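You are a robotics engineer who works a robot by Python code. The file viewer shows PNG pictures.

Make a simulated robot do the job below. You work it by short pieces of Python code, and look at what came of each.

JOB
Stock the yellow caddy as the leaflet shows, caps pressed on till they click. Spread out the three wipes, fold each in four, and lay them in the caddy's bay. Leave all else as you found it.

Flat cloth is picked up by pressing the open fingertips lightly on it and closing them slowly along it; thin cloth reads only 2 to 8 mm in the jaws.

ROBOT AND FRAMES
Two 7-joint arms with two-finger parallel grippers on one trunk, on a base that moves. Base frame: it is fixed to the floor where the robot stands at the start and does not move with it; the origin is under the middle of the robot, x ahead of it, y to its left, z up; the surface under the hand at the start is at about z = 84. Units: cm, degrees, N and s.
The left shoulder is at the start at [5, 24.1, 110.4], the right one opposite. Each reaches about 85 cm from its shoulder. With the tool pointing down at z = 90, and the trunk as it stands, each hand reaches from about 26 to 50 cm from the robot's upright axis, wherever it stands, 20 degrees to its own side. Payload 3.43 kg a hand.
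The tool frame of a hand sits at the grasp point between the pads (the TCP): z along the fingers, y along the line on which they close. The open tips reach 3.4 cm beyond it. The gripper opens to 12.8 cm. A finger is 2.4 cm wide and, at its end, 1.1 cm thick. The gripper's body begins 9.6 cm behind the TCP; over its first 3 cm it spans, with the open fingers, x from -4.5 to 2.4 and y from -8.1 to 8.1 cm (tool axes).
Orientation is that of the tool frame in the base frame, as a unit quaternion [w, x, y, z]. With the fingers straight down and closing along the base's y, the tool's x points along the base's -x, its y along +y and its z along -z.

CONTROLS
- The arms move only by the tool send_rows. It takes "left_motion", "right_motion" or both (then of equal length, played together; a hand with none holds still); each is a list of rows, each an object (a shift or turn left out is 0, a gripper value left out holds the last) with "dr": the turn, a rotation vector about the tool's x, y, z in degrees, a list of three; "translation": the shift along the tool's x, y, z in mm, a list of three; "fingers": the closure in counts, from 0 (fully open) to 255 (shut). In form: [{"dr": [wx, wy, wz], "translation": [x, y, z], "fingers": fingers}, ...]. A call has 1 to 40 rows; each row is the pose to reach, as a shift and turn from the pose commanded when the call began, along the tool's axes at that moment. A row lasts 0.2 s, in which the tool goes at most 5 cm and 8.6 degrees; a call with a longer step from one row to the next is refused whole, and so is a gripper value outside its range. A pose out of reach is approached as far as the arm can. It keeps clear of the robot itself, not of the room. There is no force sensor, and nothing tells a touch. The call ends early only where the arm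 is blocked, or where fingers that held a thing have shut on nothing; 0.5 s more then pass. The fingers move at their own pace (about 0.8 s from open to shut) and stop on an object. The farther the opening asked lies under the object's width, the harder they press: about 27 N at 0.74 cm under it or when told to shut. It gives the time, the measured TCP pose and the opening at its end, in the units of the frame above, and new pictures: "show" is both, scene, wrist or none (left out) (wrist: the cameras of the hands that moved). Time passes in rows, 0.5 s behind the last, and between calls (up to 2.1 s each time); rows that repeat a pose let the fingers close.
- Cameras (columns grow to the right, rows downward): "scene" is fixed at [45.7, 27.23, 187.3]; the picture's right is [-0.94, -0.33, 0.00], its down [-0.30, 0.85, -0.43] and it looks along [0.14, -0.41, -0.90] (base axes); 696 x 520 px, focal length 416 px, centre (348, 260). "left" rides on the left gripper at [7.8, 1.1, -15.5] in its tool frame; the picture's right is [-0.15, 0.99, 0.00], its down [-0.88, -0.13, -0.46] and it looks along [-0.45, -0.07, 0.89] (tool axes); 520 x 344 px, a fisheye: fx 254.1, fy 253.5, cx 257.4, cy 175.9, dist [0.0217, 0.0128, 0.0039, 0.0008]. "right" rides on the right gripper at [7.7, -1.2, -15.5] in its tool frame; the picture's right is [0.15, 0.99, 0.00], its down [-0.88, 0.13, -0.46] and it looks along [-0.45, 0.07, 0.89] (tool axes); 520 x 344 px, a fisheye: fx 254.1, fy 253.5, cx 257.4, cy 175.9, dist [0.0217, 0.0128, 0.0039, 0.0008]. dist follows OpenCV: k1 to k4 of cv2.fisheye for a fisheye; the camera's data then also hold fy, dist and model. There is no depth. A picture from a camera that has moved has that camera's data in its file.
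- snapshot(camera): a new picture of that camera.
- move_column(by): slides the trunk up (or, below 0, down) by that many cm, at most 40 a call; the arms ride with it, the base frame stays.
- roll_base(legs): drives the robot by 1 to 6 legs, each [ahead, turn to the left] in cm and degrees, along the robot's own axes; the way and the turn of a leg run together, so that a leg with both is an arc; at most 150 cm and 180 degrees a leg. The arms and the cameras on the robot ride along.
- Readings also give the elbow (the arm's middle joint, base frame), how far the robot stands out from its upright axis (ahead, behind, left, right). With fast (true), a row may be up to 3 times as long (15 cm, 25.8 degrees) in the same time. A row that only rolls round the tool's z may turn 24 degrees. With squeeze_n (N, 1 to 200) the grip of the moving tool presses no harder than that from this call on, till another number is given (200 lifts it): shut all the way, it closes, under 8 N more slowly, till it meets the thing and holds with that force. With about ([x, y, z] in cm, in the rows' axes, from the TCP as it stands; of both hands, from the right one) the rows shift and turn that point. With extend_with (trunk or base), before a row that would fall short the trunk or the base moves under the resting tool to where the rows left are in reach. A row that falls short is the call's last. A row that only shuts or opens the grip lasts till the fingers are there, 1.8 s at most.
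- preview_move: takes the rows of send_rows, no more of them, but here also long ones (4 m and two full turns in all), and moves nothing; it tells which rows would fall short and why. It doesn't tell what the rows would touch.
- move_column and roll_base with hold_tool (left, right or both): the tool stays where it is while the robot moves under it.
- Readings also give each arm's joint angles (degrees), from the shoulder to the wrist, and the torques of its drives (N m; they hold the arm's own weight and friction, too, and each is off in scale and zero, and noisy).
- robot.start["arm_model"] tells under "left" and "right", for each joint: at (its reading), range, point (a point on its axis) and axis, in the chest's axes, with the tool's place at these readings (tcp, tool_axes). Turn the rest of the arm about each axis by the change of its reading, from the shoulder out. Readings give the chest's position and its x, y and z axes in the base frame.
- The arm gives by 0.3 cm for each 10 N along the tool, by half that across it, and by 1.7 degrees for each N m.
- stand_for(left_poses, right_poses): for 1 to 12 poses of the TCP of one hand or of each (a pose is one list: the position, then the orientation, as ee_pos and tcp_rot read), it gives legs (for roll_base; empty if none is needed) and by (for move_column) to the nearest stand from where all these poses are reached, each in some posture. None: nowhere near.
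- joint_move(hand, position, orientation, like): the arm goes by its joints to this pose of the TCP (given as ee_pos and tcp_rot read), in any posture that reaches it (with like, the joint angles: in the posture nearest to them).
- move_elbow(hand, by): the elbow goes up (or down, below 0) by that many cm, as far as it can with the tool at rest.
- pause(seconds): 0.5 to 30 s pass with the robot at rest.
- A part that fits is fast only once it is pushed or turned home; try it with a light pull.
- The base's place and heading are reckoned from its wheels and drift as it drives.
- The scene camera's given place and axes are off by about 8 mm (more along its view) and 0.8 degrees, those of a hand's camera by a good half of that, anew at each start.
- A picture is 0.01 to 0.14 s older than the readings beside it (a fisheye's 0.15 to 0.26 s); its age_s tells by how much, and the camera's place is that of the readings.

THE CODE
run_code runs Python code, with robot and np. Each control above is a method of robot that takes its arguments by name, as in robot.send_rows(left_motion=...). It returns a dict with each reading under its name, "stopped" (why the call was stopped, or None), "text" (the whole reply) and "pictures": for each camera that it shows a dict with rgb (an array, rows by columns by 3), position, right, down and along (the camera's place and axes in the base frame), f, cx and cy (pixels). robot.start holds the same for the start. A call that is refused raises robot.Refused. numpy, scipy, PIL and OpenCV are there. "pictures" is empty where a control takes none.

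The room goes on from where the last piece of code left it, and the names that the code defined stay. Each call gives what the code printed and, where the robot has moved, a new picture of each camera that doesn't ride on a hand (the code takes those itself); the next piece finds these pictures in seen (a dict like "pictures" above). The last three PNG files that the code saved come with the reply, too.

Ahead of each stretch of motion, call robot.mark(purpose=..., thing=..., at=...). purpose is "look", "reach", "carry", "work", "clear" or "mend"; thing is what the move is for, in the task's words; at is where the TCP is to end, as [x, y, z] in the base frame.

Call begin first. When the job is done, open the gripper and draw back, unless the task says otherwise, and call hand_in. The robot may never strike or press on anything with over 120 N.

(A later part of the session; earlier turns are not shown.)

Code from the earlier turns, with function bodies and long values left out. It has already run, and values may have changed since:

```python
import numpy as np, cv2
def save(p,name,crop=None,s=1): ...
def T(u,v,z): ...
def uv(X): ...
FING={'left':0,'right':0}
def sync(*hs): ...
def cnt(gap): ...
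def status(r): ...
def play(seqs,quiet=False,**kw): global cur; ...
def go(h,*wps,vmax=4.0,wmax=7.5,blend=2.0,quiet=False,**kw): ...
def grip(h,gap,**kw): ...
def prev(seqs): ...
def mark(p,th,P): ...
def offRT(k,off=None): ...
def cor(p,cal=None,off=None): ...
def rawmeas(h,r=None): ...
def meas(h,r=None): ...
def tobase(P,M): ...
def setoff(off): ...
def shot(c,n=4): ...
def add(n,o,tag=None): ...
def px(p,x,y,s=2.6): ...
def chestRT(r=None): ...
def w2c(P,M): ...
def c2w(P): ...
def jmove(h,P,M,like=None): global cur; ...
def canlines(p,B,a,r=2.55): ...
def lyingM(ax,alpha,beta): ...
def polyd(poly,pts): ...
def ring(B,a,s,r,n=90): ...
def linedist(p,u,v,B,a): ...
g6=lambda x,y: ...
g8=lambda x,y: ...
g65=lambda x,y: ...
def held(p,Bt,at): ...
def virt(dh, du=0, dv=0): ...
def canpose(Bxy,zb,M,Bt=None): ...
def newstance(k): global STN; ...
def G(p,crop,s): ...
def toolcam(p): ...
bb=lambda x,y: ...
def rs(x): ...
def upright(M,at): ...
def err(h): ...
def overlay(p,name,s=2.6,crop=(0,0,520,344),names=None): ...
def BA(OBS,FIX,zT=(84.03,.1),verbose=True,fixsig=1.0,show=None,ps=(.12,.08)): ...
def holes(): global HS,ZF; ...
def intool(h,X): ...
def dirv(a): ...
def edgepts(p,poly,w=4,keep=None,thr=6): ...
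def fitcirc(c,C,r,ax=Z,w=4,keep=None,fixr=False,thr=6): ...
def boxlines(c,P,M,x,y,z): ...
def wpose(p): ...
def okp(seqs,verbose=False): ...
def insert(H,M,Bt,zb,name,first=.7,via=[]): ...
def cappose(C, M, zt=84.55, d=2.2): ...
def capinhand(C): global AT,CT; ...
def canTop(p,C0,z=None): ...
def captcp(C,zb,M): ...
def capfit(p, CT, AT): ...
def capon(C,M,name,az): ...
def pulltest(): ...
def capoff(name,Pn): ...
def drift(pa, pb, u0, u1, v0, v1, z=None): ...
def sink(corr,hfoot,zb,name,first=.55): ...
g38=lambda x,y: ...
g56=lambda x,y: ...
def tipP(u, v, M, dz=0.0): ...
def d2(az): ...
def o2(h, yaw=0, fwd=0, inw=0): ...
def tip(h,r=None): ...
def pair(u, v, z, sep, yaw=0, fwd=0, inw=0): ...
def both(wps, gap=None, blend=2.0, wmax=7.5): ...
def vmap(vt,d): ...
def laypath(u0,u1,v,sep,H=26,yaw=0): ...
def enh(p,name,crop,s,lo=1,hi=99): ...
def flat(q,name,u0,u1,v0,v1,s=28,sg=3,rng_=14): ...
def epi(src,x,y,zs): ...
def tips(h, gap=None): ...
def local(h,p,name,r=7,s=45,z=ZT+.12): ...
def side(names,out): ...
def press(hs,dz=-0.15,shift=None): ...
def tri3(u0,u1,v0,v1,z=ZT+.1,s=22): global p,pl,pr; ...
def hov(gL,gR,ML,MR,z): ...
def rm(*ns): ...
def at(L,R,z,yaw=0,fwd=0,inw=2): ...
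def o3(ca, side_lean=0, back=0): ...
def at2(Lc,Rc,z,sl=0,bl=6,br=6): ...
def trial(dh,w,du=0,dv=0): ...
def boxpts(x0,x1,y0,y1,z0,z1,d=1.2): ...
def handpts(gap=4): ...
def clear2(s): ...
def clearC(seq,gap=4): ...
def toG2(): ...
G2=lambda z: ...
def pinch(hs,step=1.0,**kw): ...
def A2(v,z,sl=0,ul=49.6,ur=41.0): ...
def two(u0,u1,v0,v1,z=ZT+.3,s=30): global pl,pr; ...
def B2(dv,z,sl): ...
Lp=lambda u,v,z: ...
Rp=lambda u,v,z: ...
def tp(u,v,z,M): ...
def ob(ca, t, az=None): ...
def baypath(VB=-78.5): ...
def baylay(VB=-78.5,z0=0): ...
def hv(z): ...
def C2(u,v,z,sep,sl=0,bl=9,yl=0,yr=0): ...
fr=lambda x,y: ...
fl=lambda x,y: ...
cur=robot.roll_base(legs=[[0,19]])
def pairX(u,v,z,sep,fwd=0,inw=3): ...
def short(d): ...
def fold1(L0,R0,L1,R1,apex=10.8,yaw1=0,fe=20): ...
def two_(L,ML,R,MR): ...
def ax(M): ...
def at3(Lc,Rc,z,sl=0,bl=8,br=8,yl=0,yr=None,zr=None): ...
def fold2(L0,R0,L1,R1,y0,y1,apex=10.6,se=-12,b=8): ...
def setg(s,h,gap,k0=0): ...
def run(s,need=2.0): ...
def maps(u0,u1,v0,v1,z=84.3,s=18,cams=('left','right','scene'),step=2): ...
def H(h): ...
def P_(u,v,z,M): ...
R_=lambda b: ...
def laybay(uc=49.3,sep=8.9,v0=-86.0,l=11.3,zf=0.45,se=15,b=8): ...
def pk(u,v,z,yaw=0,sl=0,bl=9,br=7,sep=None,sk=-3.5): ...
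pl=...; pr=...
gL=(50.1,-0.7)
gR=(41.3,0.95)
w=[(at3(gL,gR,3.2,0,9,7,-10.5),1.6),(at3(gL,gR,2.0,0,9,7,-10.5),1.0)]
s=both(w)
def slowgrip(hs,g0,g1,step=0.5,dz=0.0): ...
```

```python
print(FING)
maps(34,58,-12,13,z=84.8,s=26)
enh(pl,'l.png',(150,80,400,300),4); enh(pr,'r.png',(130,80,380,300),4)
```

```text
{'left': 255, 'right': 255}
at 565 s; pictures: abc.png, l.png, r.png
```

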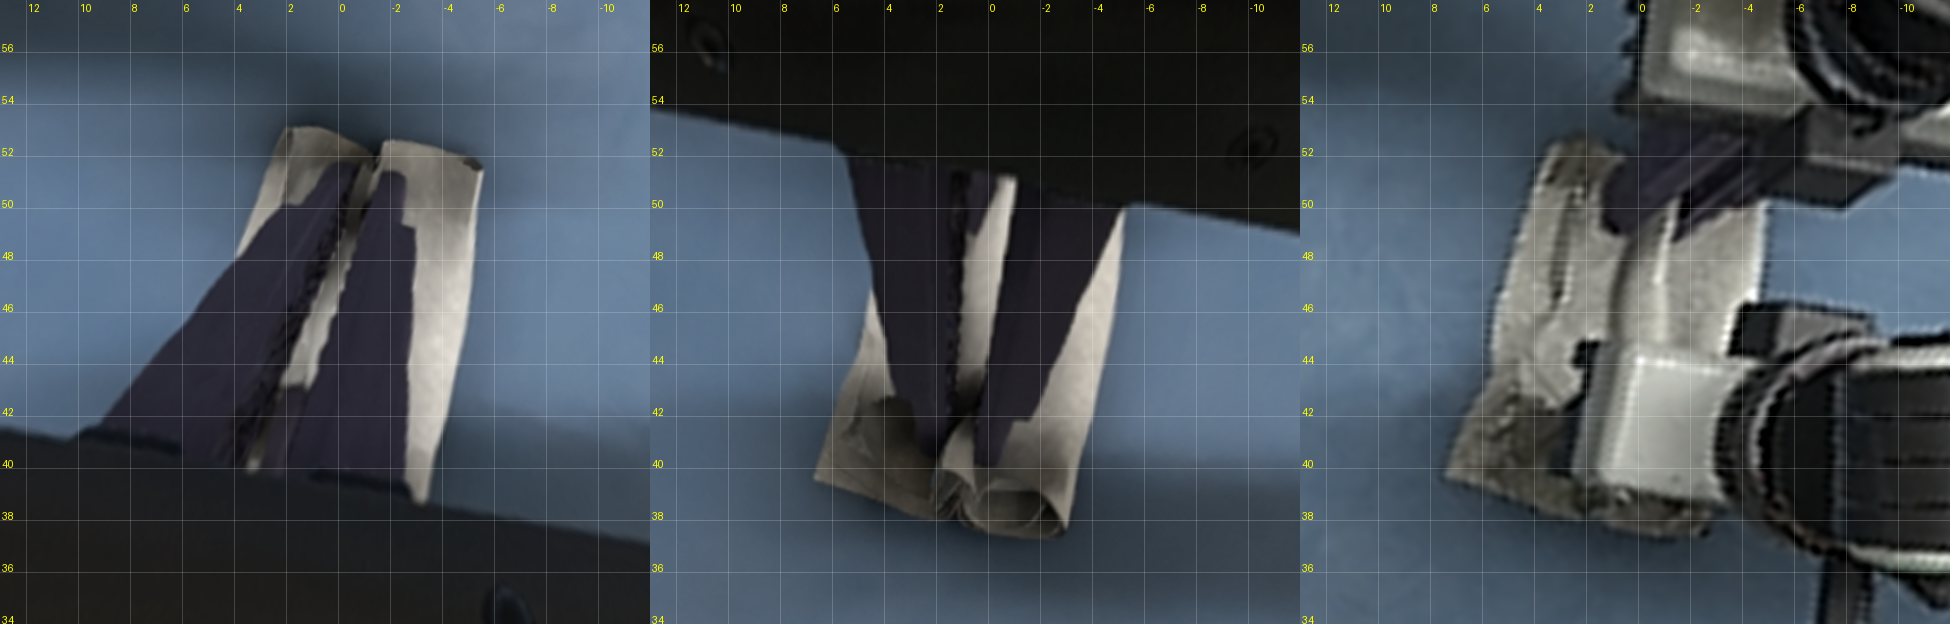

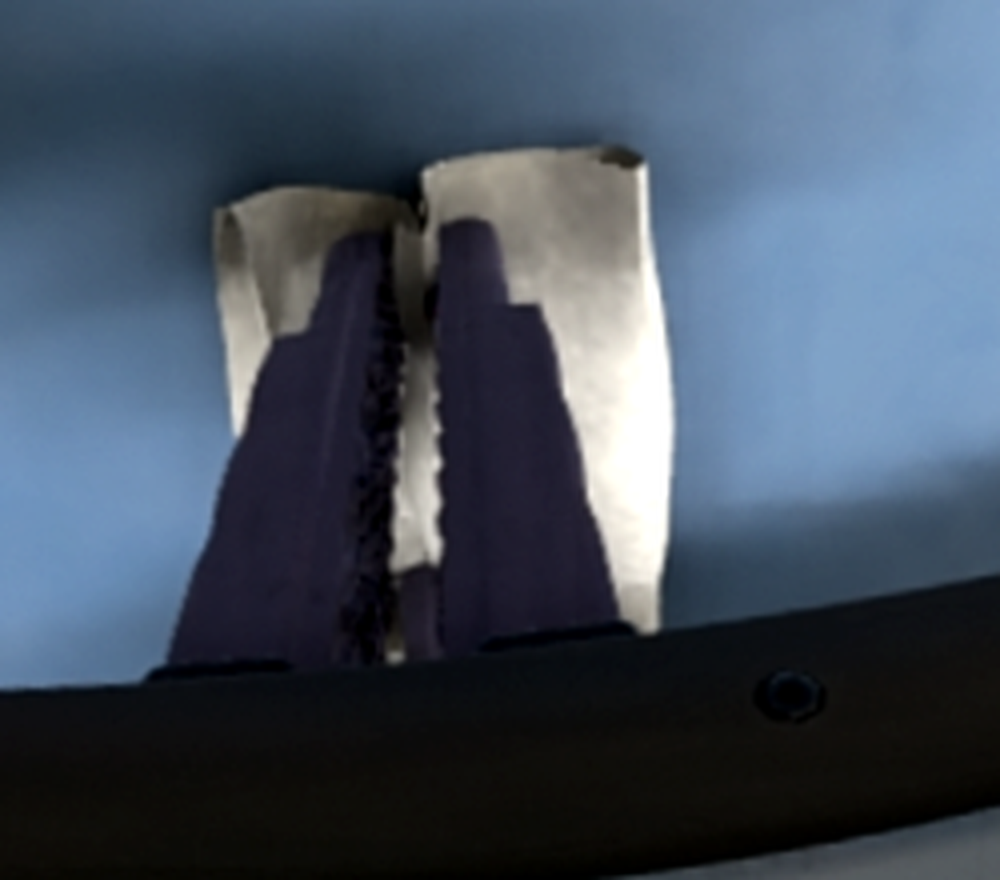

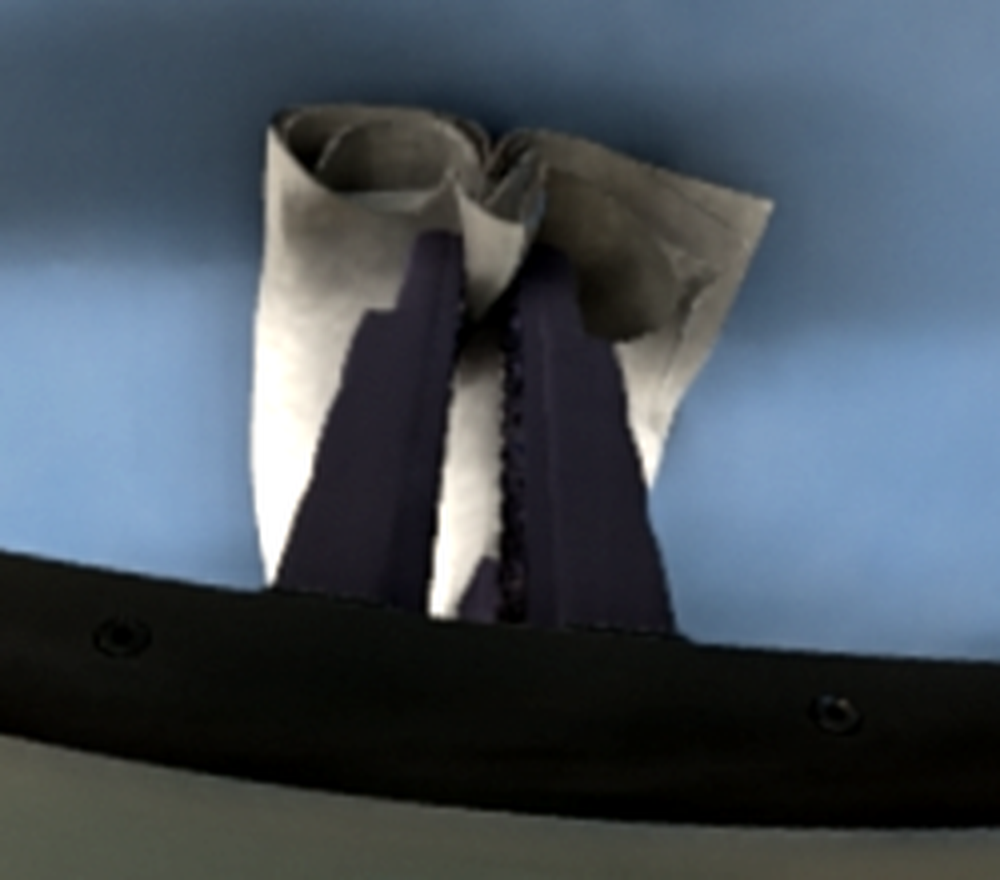

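```python
tl,tr=tip('left'),tip('right'); print(tl,tr)
sep4=float(np.hypot(*(tl[:2]-tr[:2]))); c4=(tl+tr)[:2]/2
mark('carry','grey wipe',pk(52,-8,14,25)['left'][0])
w=[(pk(c4[0],c4[1],0.55,-10.5,0,9,7,sk=0),0.1),(pk(c4[0],c4[1],1.5,-10.5,0,9,7,sk=0),0.5),(pk(c4[0]+.5,c4[1]-.3,6,-8,0,9,7,sk=0),1.2)]
s=both(w,blend=0.2); print(len(s['left']),s['left'][0][2])
try: run(s)
except RuntimeError as e: print(e)
pl=shot('left'); pr=shot('right');ps=shot('scene')
enh(pl,'l.png',(150,30,400,250),4); enh(pr,'r.png',(130,30,380,250),4); enh(ps,'s.png',(350,240,450,340),9)
```

```text
[50.05 -0.67 84.44] [41.54  0.93 84.55]
8 255
t 567.0 stopped None
  left [51.12 -0.79 93.35] err [ 0.01  0.05 -0.06] 0.3deg gap 0.42 [ 114.   30. -107.  105.  -62.   82.   82.]
  right [41.58  0.43 93.36] err [-0.02 -0.07 -0.06] 0.4deg gap 0.42 [106.   0. -90. 110. -82.  86. -83.]
at 567 s; pictures: scene, l.png, r.png, s.png
```

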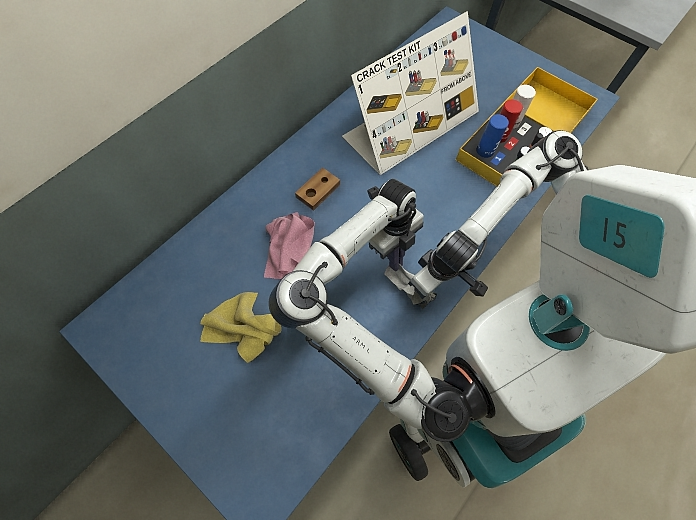

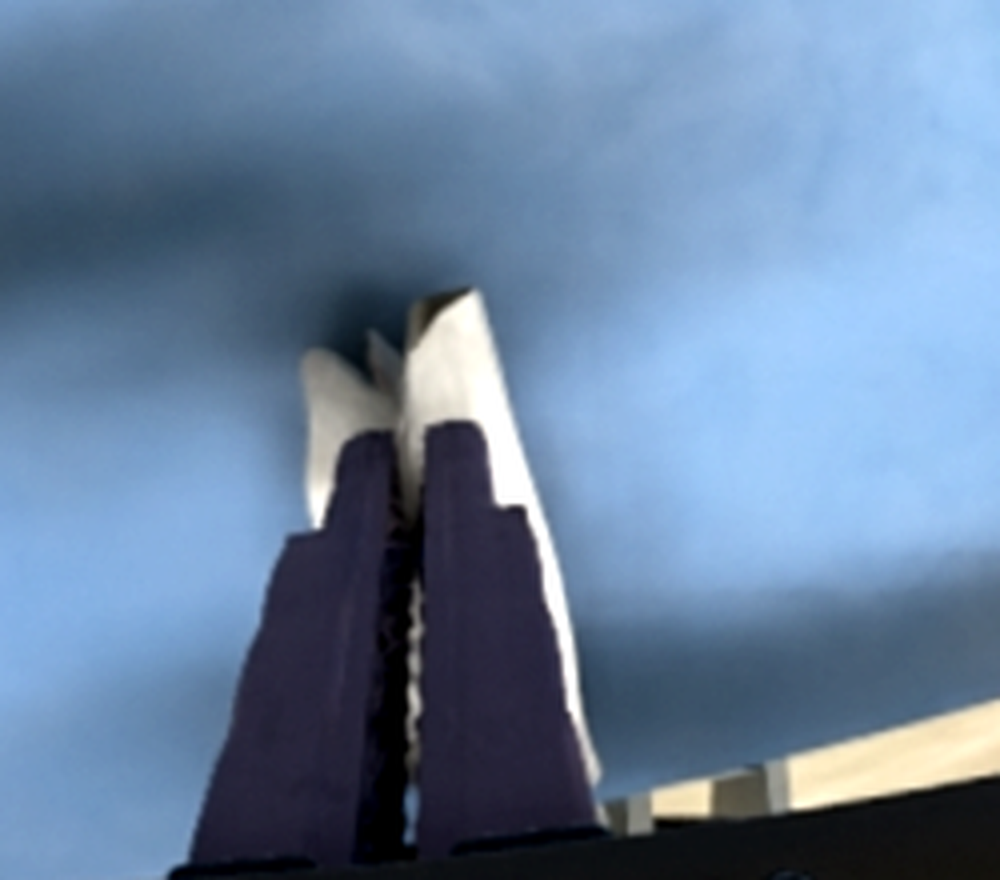

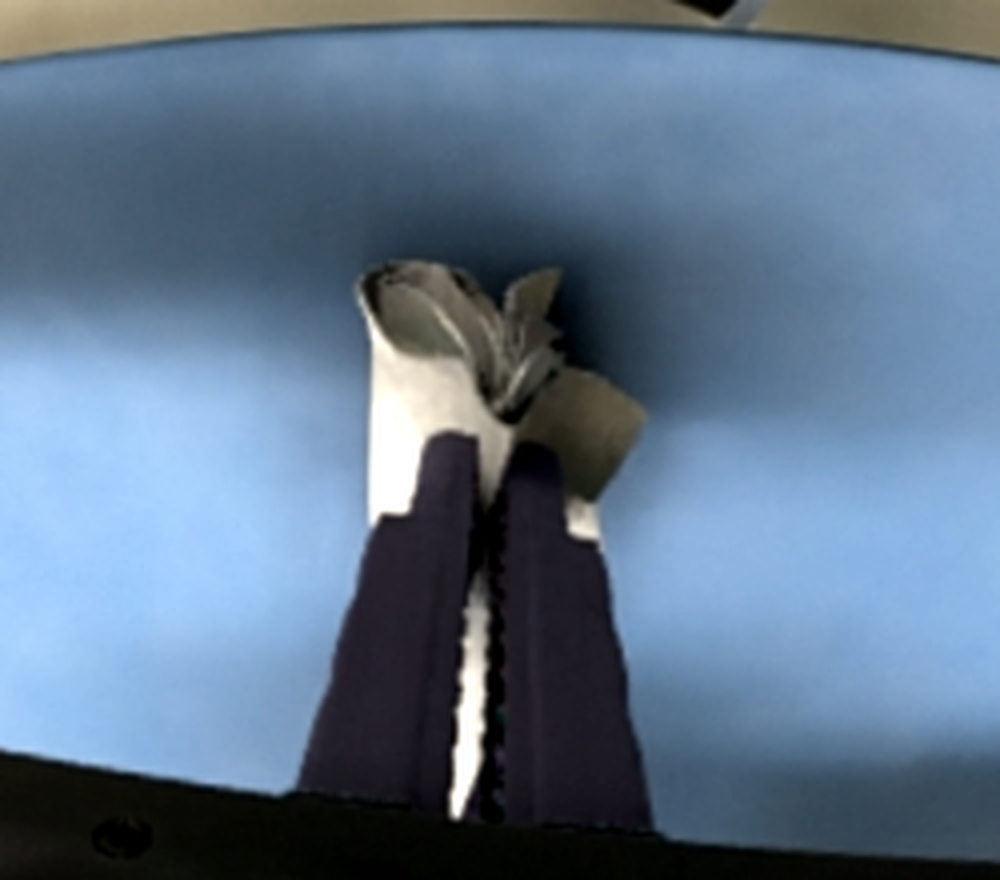

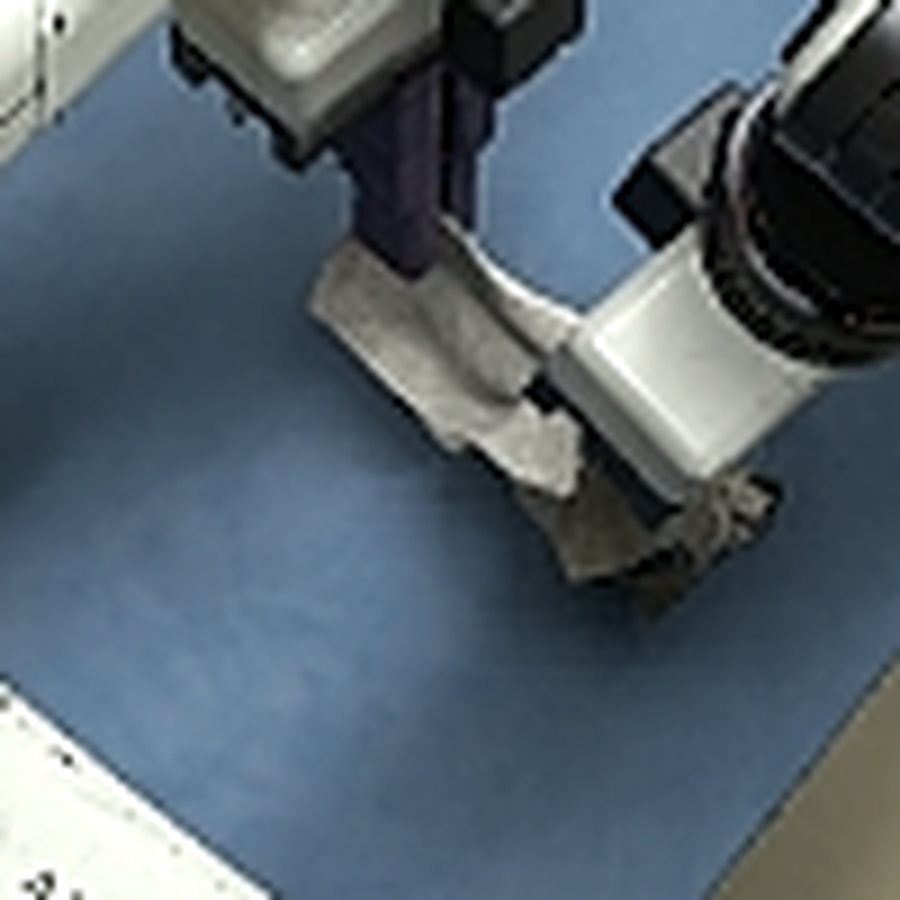

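```python
def setdown(uc=49.4,vc=-79.8,zf=0.45):
    f=lambda v,z:pk(uc,v,z,0,0,9,7,sk=0)
    return [(f(vc+1.5,zf+12),2.5),(f(vc+1.5,zf+5.5),1.5),(f(vc,zf+3.5),0.8),(f(vc,zf+0.5),0.8)]
for dh,dv in [(-25,-54),(-30,-48),(-35,-44),(-30,-44)]:
    print(dh,dv,trial(dh,setdown(),0,dv))
w=[(pk(49,-2.5,12,5,0,9,7,sk=0),2.5),(pk(54.5,-5.5,18,30,0,9,7,sk=0),2.5)]
s=both(w); print(len(s['left']),clear2(s).min())
if run(s):
    r=robot.snapshot(camera='scene'); print(cur['left_elbow'],cur['right_elbow'],np.round(uv(cur['left_elbow']),1),np.round(uv(cur['right_elbow']),1),cur['stands out'])
```

```text
-25 -54 True
-30 -48 True
-35 -44 True
-30 -44 True
9 2.5
t 570.1 stopped None
  left [ 58.72  -3.12 105.34] err [ 0.01 -0.05 -0.07] 0.3deg gap 0.42 [ 124.   25. -107.   80.  -51.   92.  103.]
  right [ 50.3   -7.88 105.37] err [-0.09 -0.01 -0.05] 0.2deg gap 0.42 [ 108.   11.  -78.   90.  -75.   99. -148.]
[57.4, 5.7, 125.9] [17.7, -43.9, 120.5] [ 51.1  26.7 125.9] [ 32.8 -34.1 120.5] [57.0, 28.0, 42.0, 34.0]
at 570 s; pictures: scene
```

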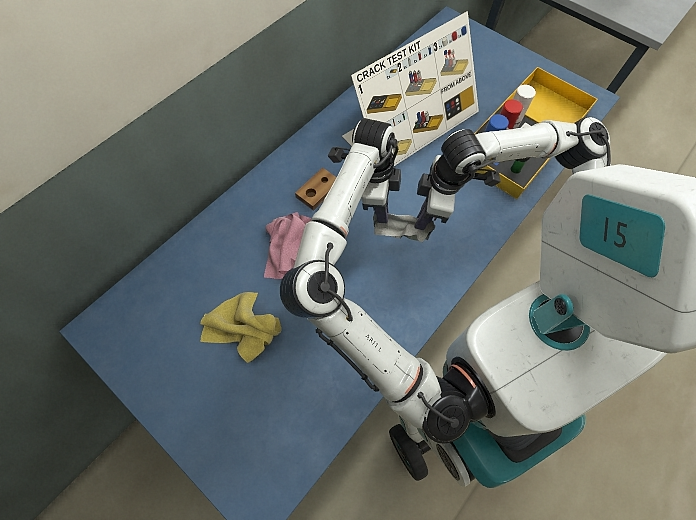

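```python
mark('carry','grey wipe',T(53.9,-78.3,105.4))
cur=robot.roll_base(legs=[[0,-75],[34,0],[12,45]]); newstance(9)
print(cur['stopped'],cur['robot x, y, heading'],cur['left_finger_gap'],cur['right_finger_gap'],tip('left'),tip('right'),err('left'))
xy=cur['robot x, y, heading']; print(np.round(uv([xy[0],xy[1],0]),1))
pl=shot('left'); pr=shot('right'); save(pl,'l.png',s=2); save(pr,'r.png',s=2)
```

```text
None [-4.8, -40.61, -72.6] 0.42 0.42 [ 47.37 -69.55 101.93] [ 38.67 -69.56 101.97] [0. 0. 0.]
[ 10.7 -39.5   0. ]
at 578 s; pictures: scene, l.png, r.png
```

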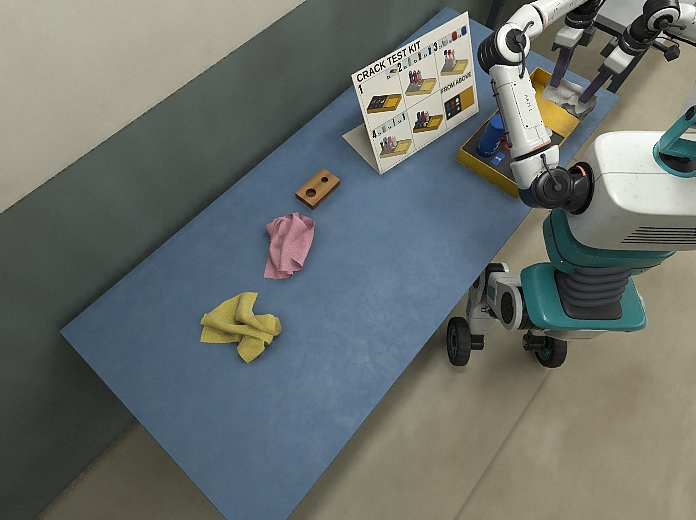

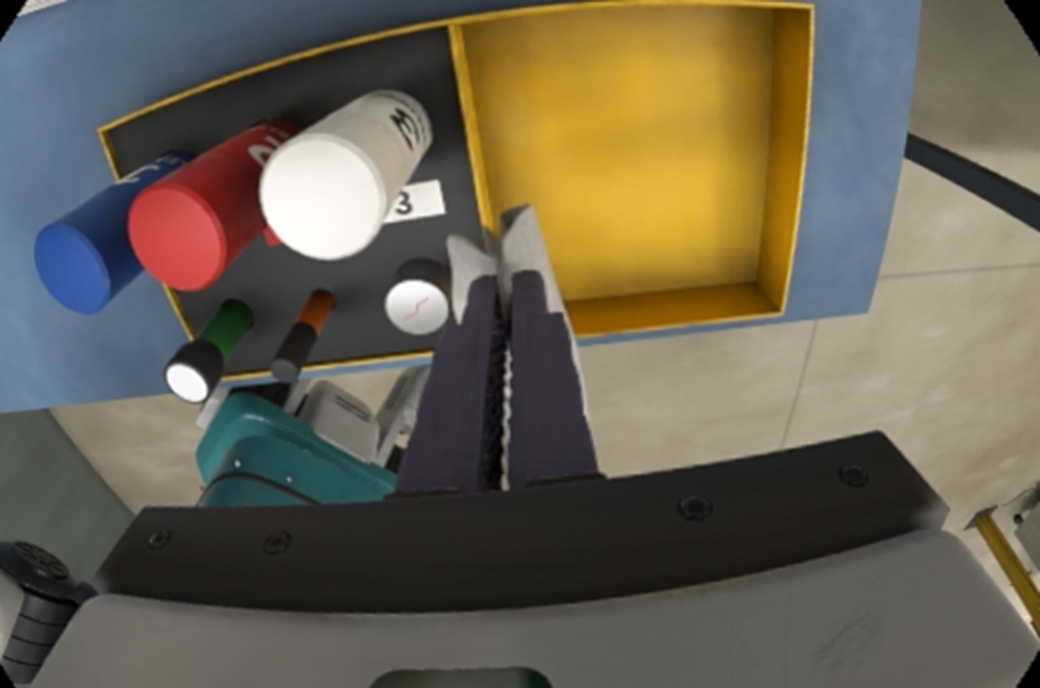

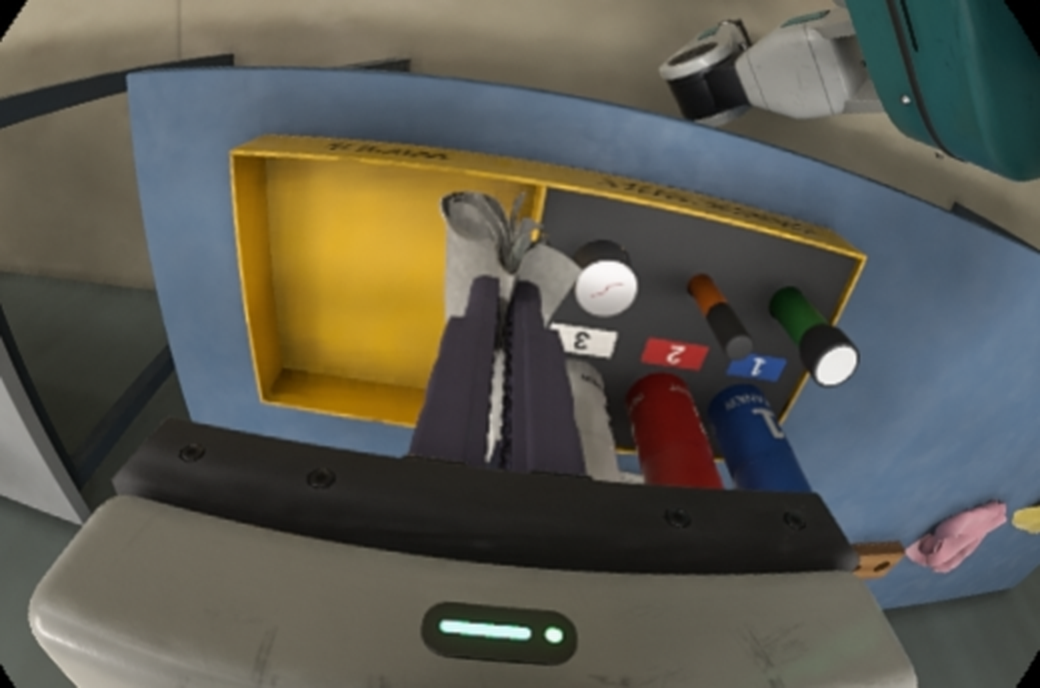

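```python
maps(34,64,-93,-58,z=89.3,s=22,cams=('left','right'))
```

```text
at 578 s; pictures: abc.png
```

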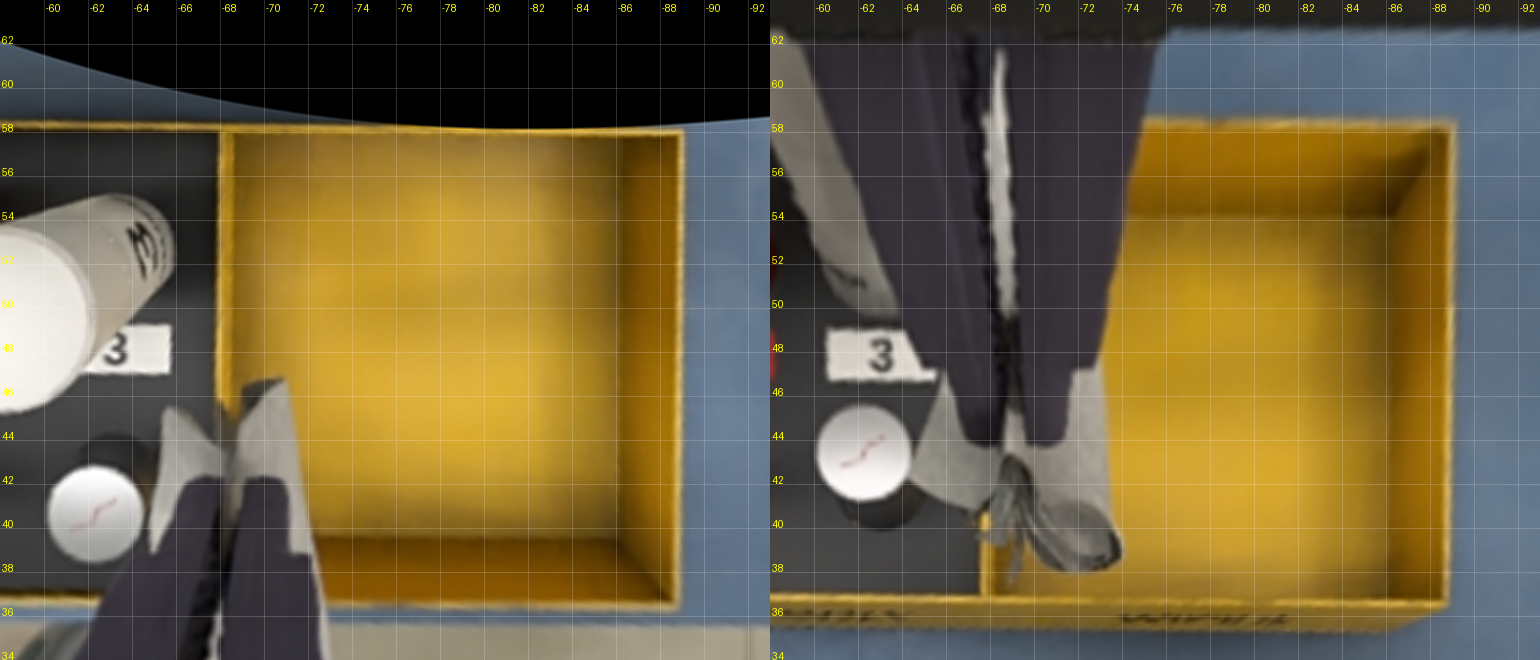

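```python
f=lambda u,v,z:pk(u,v,z,-0.5,0,9,7,sk=0)
w=[(f(44,-75,17),2.5),(f(47.6,-78.3,12),2.5),(f(47.6,-78.3,6.8),1.6)]
s=both(w); print(len(s['left']),clear2(s).min(), okp(both(w+[(f(47.6,-79.8,3.5),1),(f(47.6,-79.5,0.6),1)])))
mark('carry','grey wipe',f(47.6,-79.5,0.9)['left'][0])
if run(s):
    pl=shot('left'); pr=shot('right')
    enh(pl,'l.png',(130,30,400,270),4); enh(pr,'r.png',(130,30,400,270),4)
```

```text
11 2.7 True
t 580.6 stopped None
  left [ 52.47 -78.33  94.17] err [ 0.01  0.02 -0.04] 0.4deg gap 0.42 [ 107.   12. -110.   55.  -58.   86.   89.]
  right [ 42.95 -78.25  94.19] err [ 0.09  0.01 -0.03] 0.2deg gap 0.42 [  96.   11.  -86.   78.  -87.   90. -163.]
at 581 s; pictures: scene, l.png, r.png
```

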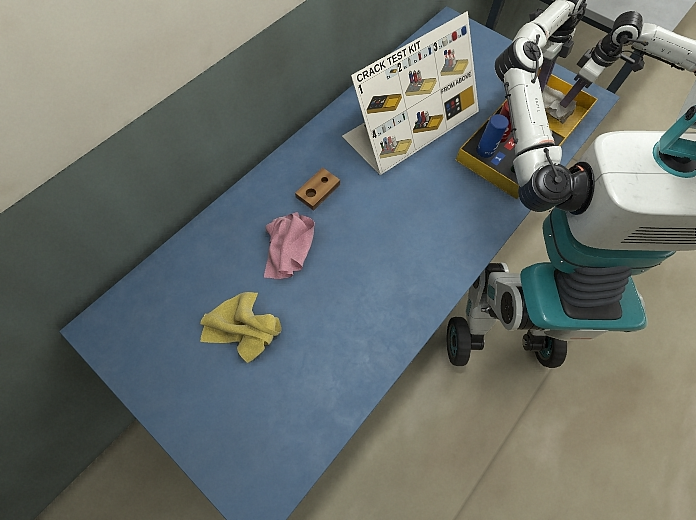

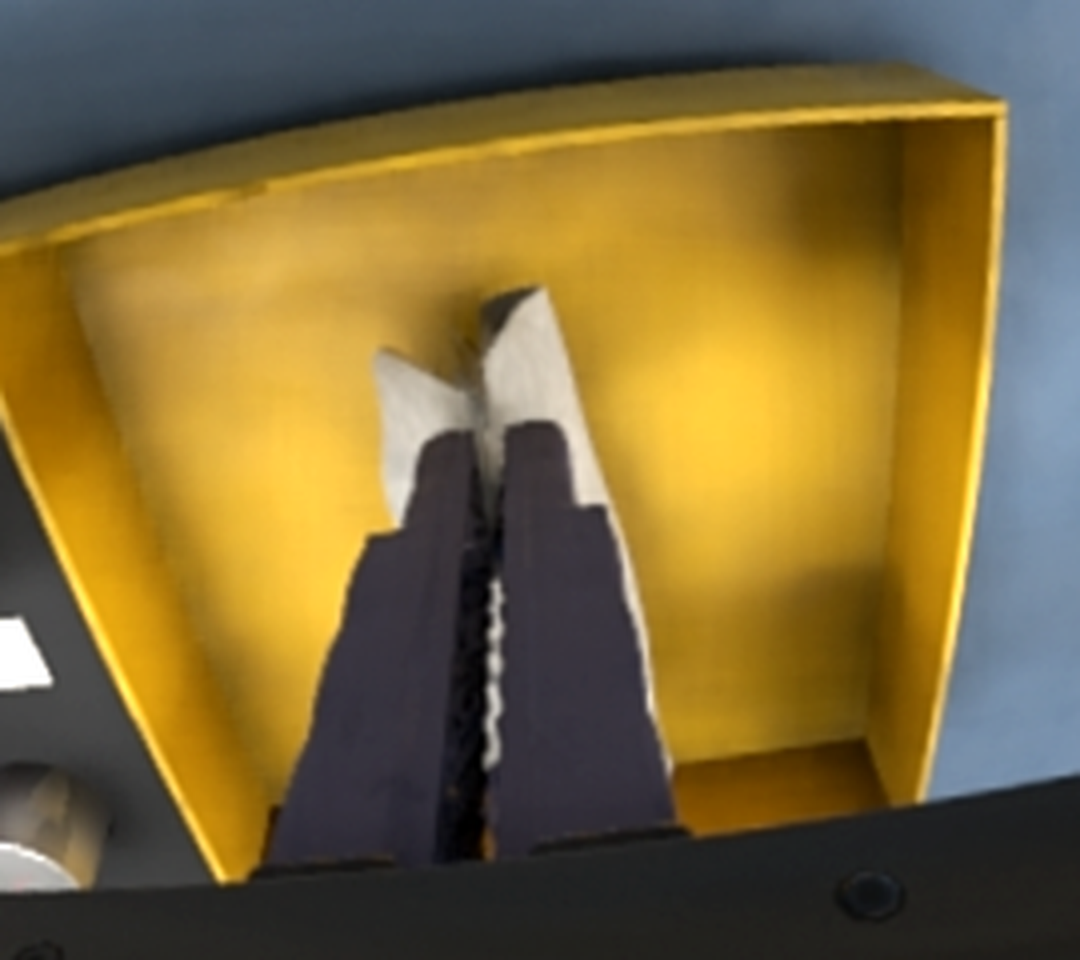

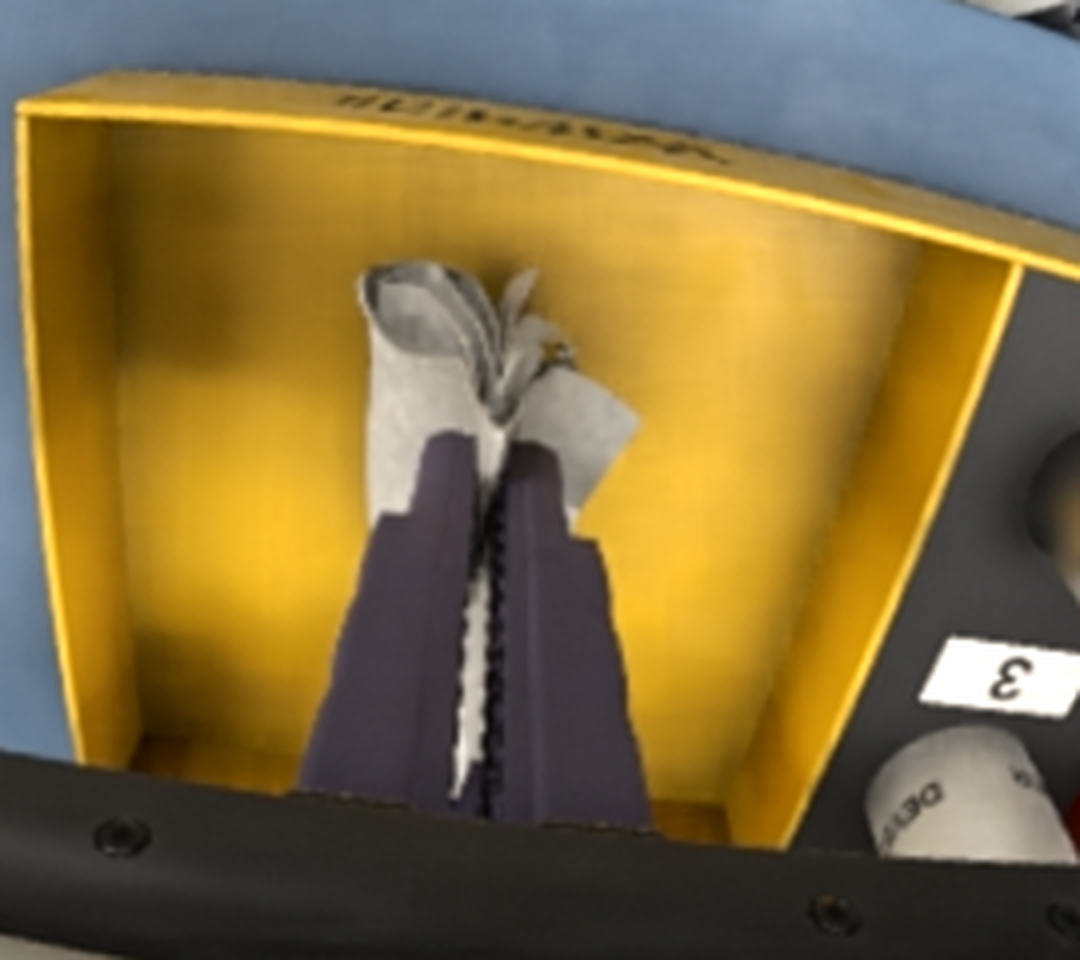

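```python
w=[(f(47.6,-78.4,5.6),1.0),(f(47.6,-80.3,3.9),0.8),(f(47.6,-79.4,2.6),0.7),(f(47.6,-79.2,1.6),0.6)]
s=both(w,blend=0.4); print(len(s['left']))
if run(s):
    pl=shot('left'); pr=shot('right')
    enh(pl,'l.png',(130,60,400,300),4); enh(pr,'r.png',(130,60,400,300),4)
```

```text
9
t 582.8 stopped None
  left [ 52.5  -79.16  89.03] err [0.04 0.08 0.02] 0.3deg gap 0.42 [ 102.   10. -112.   53.  -60.   82.   88.]
  right [ 42.94 -79.09  89.24] err [0.08 0.07 0.22] 0.1deg gap 0.42 [  92.   12.  -88.   79.  -90.   86. -164.]
at 583 s; pictures: scene, l.png, r.png
```

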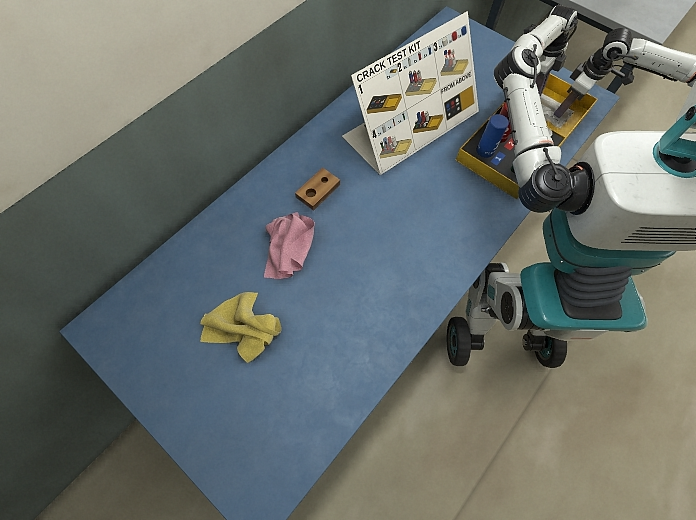

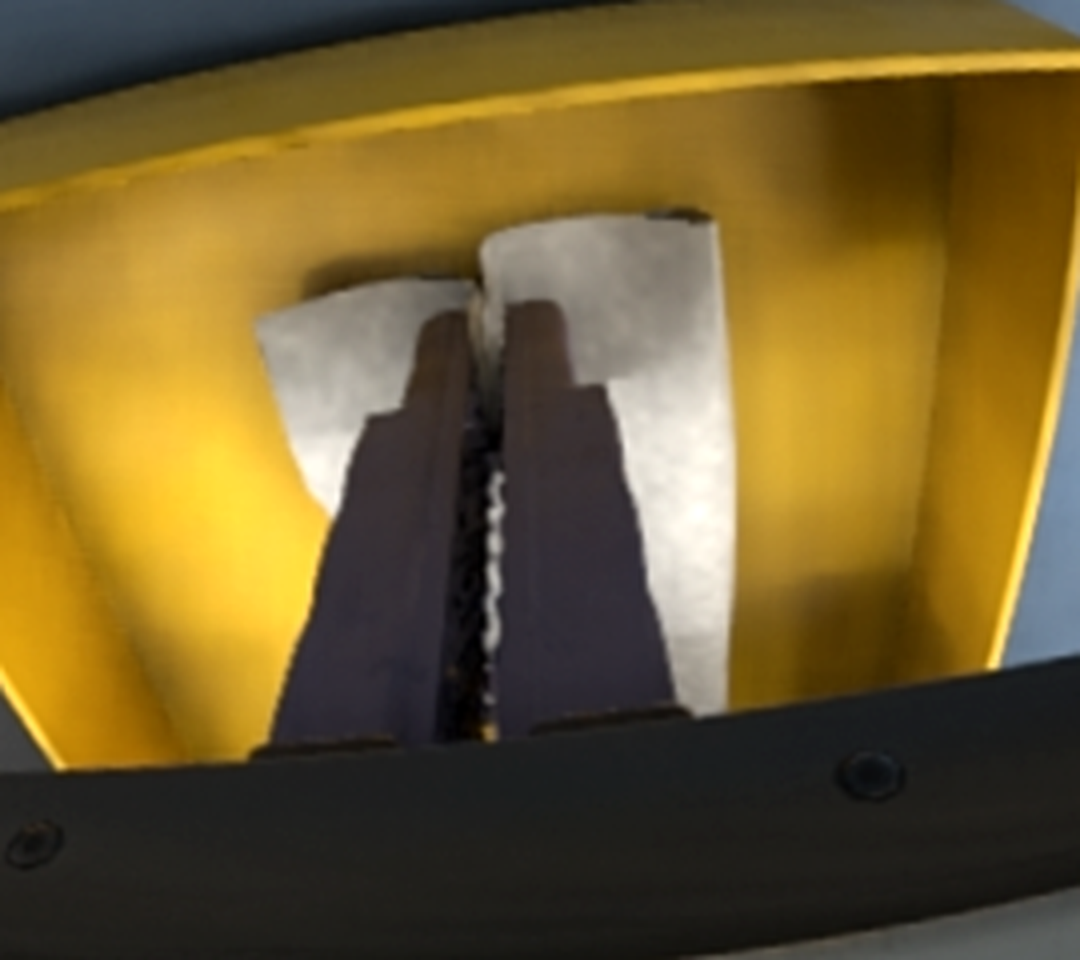

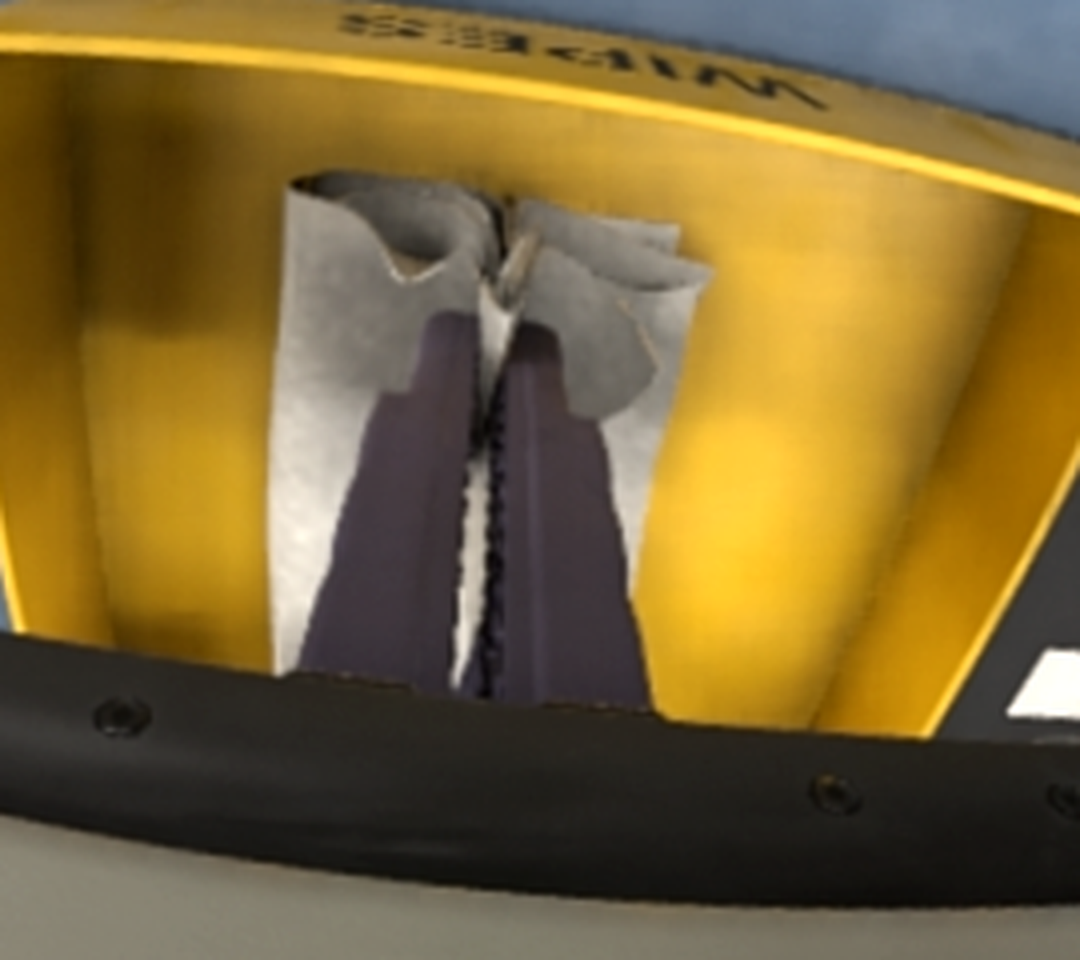

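```python
mark('carry','grey wipe',f(47.6,-79.2,0.8)['left'][0])
grip(['left','right'],1.3)
run(both([(f(47.6,-79.2,0.8),0.4)]))
slowgrip(['left','right'],1.3,7.6,step=1.6)
pl=shot('left'); pr=shot('right')
enh(pl,'l.png',(110,60,420,300),3.5); enh(pr,'r.png',(110,60,420,300),3.5)
```

```text
t 588.0 stopped None
  left [ 52.5  -79.16  89.03] err [0.04 0.08 0.02] 0.3deg gap 1.32 [ 102.   10. -112.   53.  -60.   82.   88.]
  right [ 42.86 -79.15  89.04] err [-0.    0.01  0.02] 0.1deg gap 1.32 [  92.   12.  -88.   79.  -91.   85. -164.]
t 589.0 stopped None
  left [ 52.47 -79.17  88.34] err [0.01 0.07 0.13] 0.3deg gap 1.34 [ 101.   10. -112.   53.  -60.   81.   88.]
  right [ 42.89 -79.17  88.47] err [ 0.04 -0.01  0.25] 0.1deg gap 1.34 [  91.   12.  -89.   79.  -91.   85. -164.]
t 591.4 stopped None
  left [ 52.48 -79.21  88.33] err [0.01 0.04 0.12] 0.3deg gap 7.59 [ 101.   10. -112.   53.  -60.   81.   88.]
  right [ 42.94 -79.18  88.44] err [ 0.09 -0.02  0.22] 0.4deg gap 7.53 [  91.   12.  -89.   79.  -91.   85. -164.]
at 591 s; pictures: scene, l.png, r.png
```

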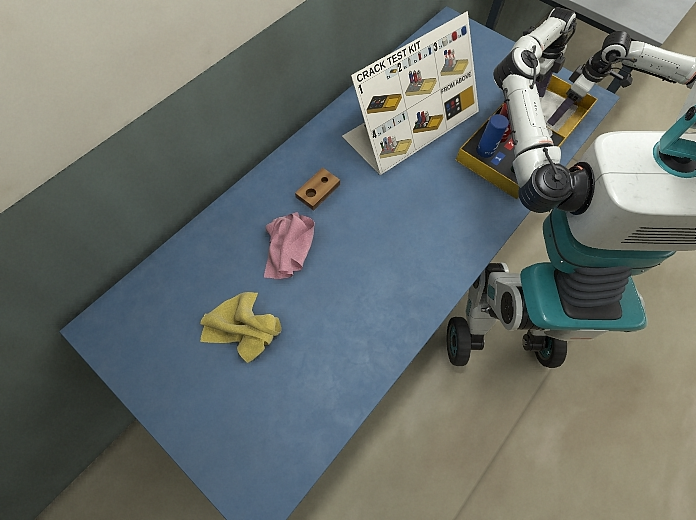

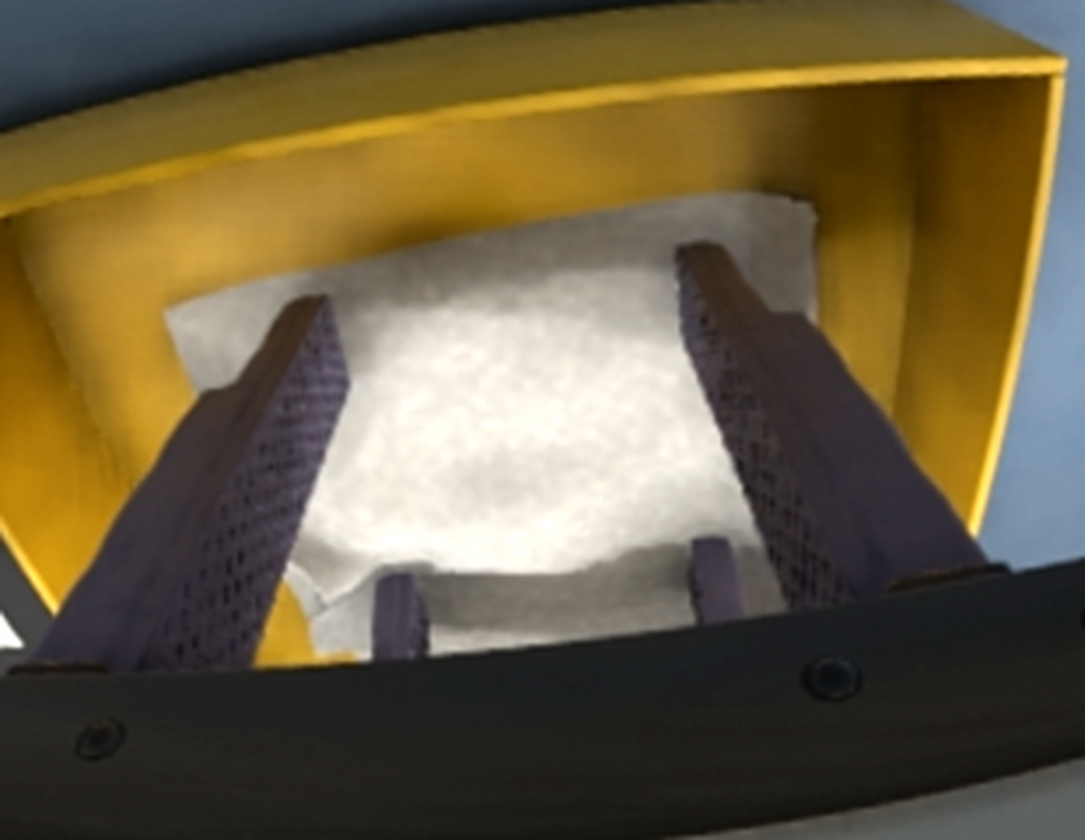

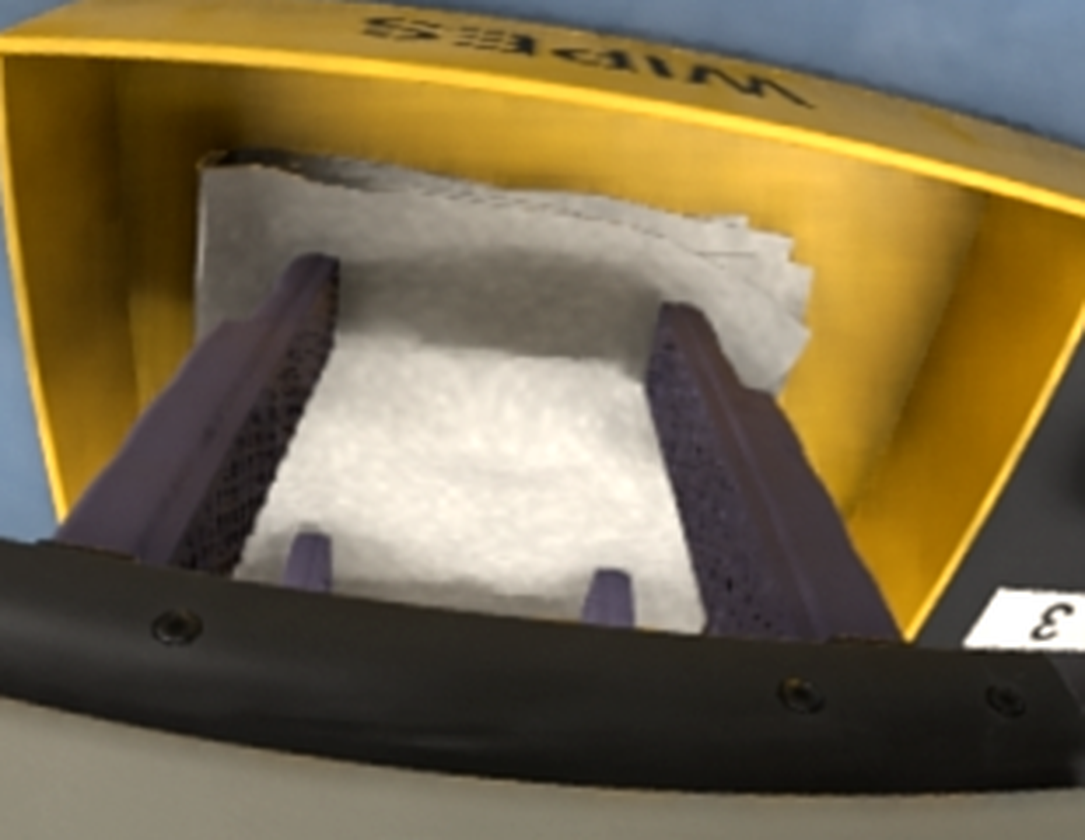

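```python
mark('clear','grey wipe',f(46,-79.5,10)['left'][0])
run(both([(f(47.6,-79.2,4),1.5),(f(47.3,-79.5,9),2.5)]))
maps(34,62,-92,-65,z=85.2,s=26,cams=('left','right'))
enh(pl,'l.png',(110,30,420,270),3.5); enh(pr,'r.png',(110,30,420,270),3.5)
```

```text
t 593.1 stopped None
  left [ 52.21 -79.52  96.43] err [0.05 0.03 0.02] 0.1deg gap 7.59 [ 107.    8. -109.   48.  -58.   90.   88.]
  right [ 42.54 -79.44  96.43] err [-0.02  0.02  0.01] 0.3deg gap 7.59 [  98.   12.  -84.   77.  -86.   92. -165.]
at 593 s; pictures: scene, abc.png, l.png, r.png
```

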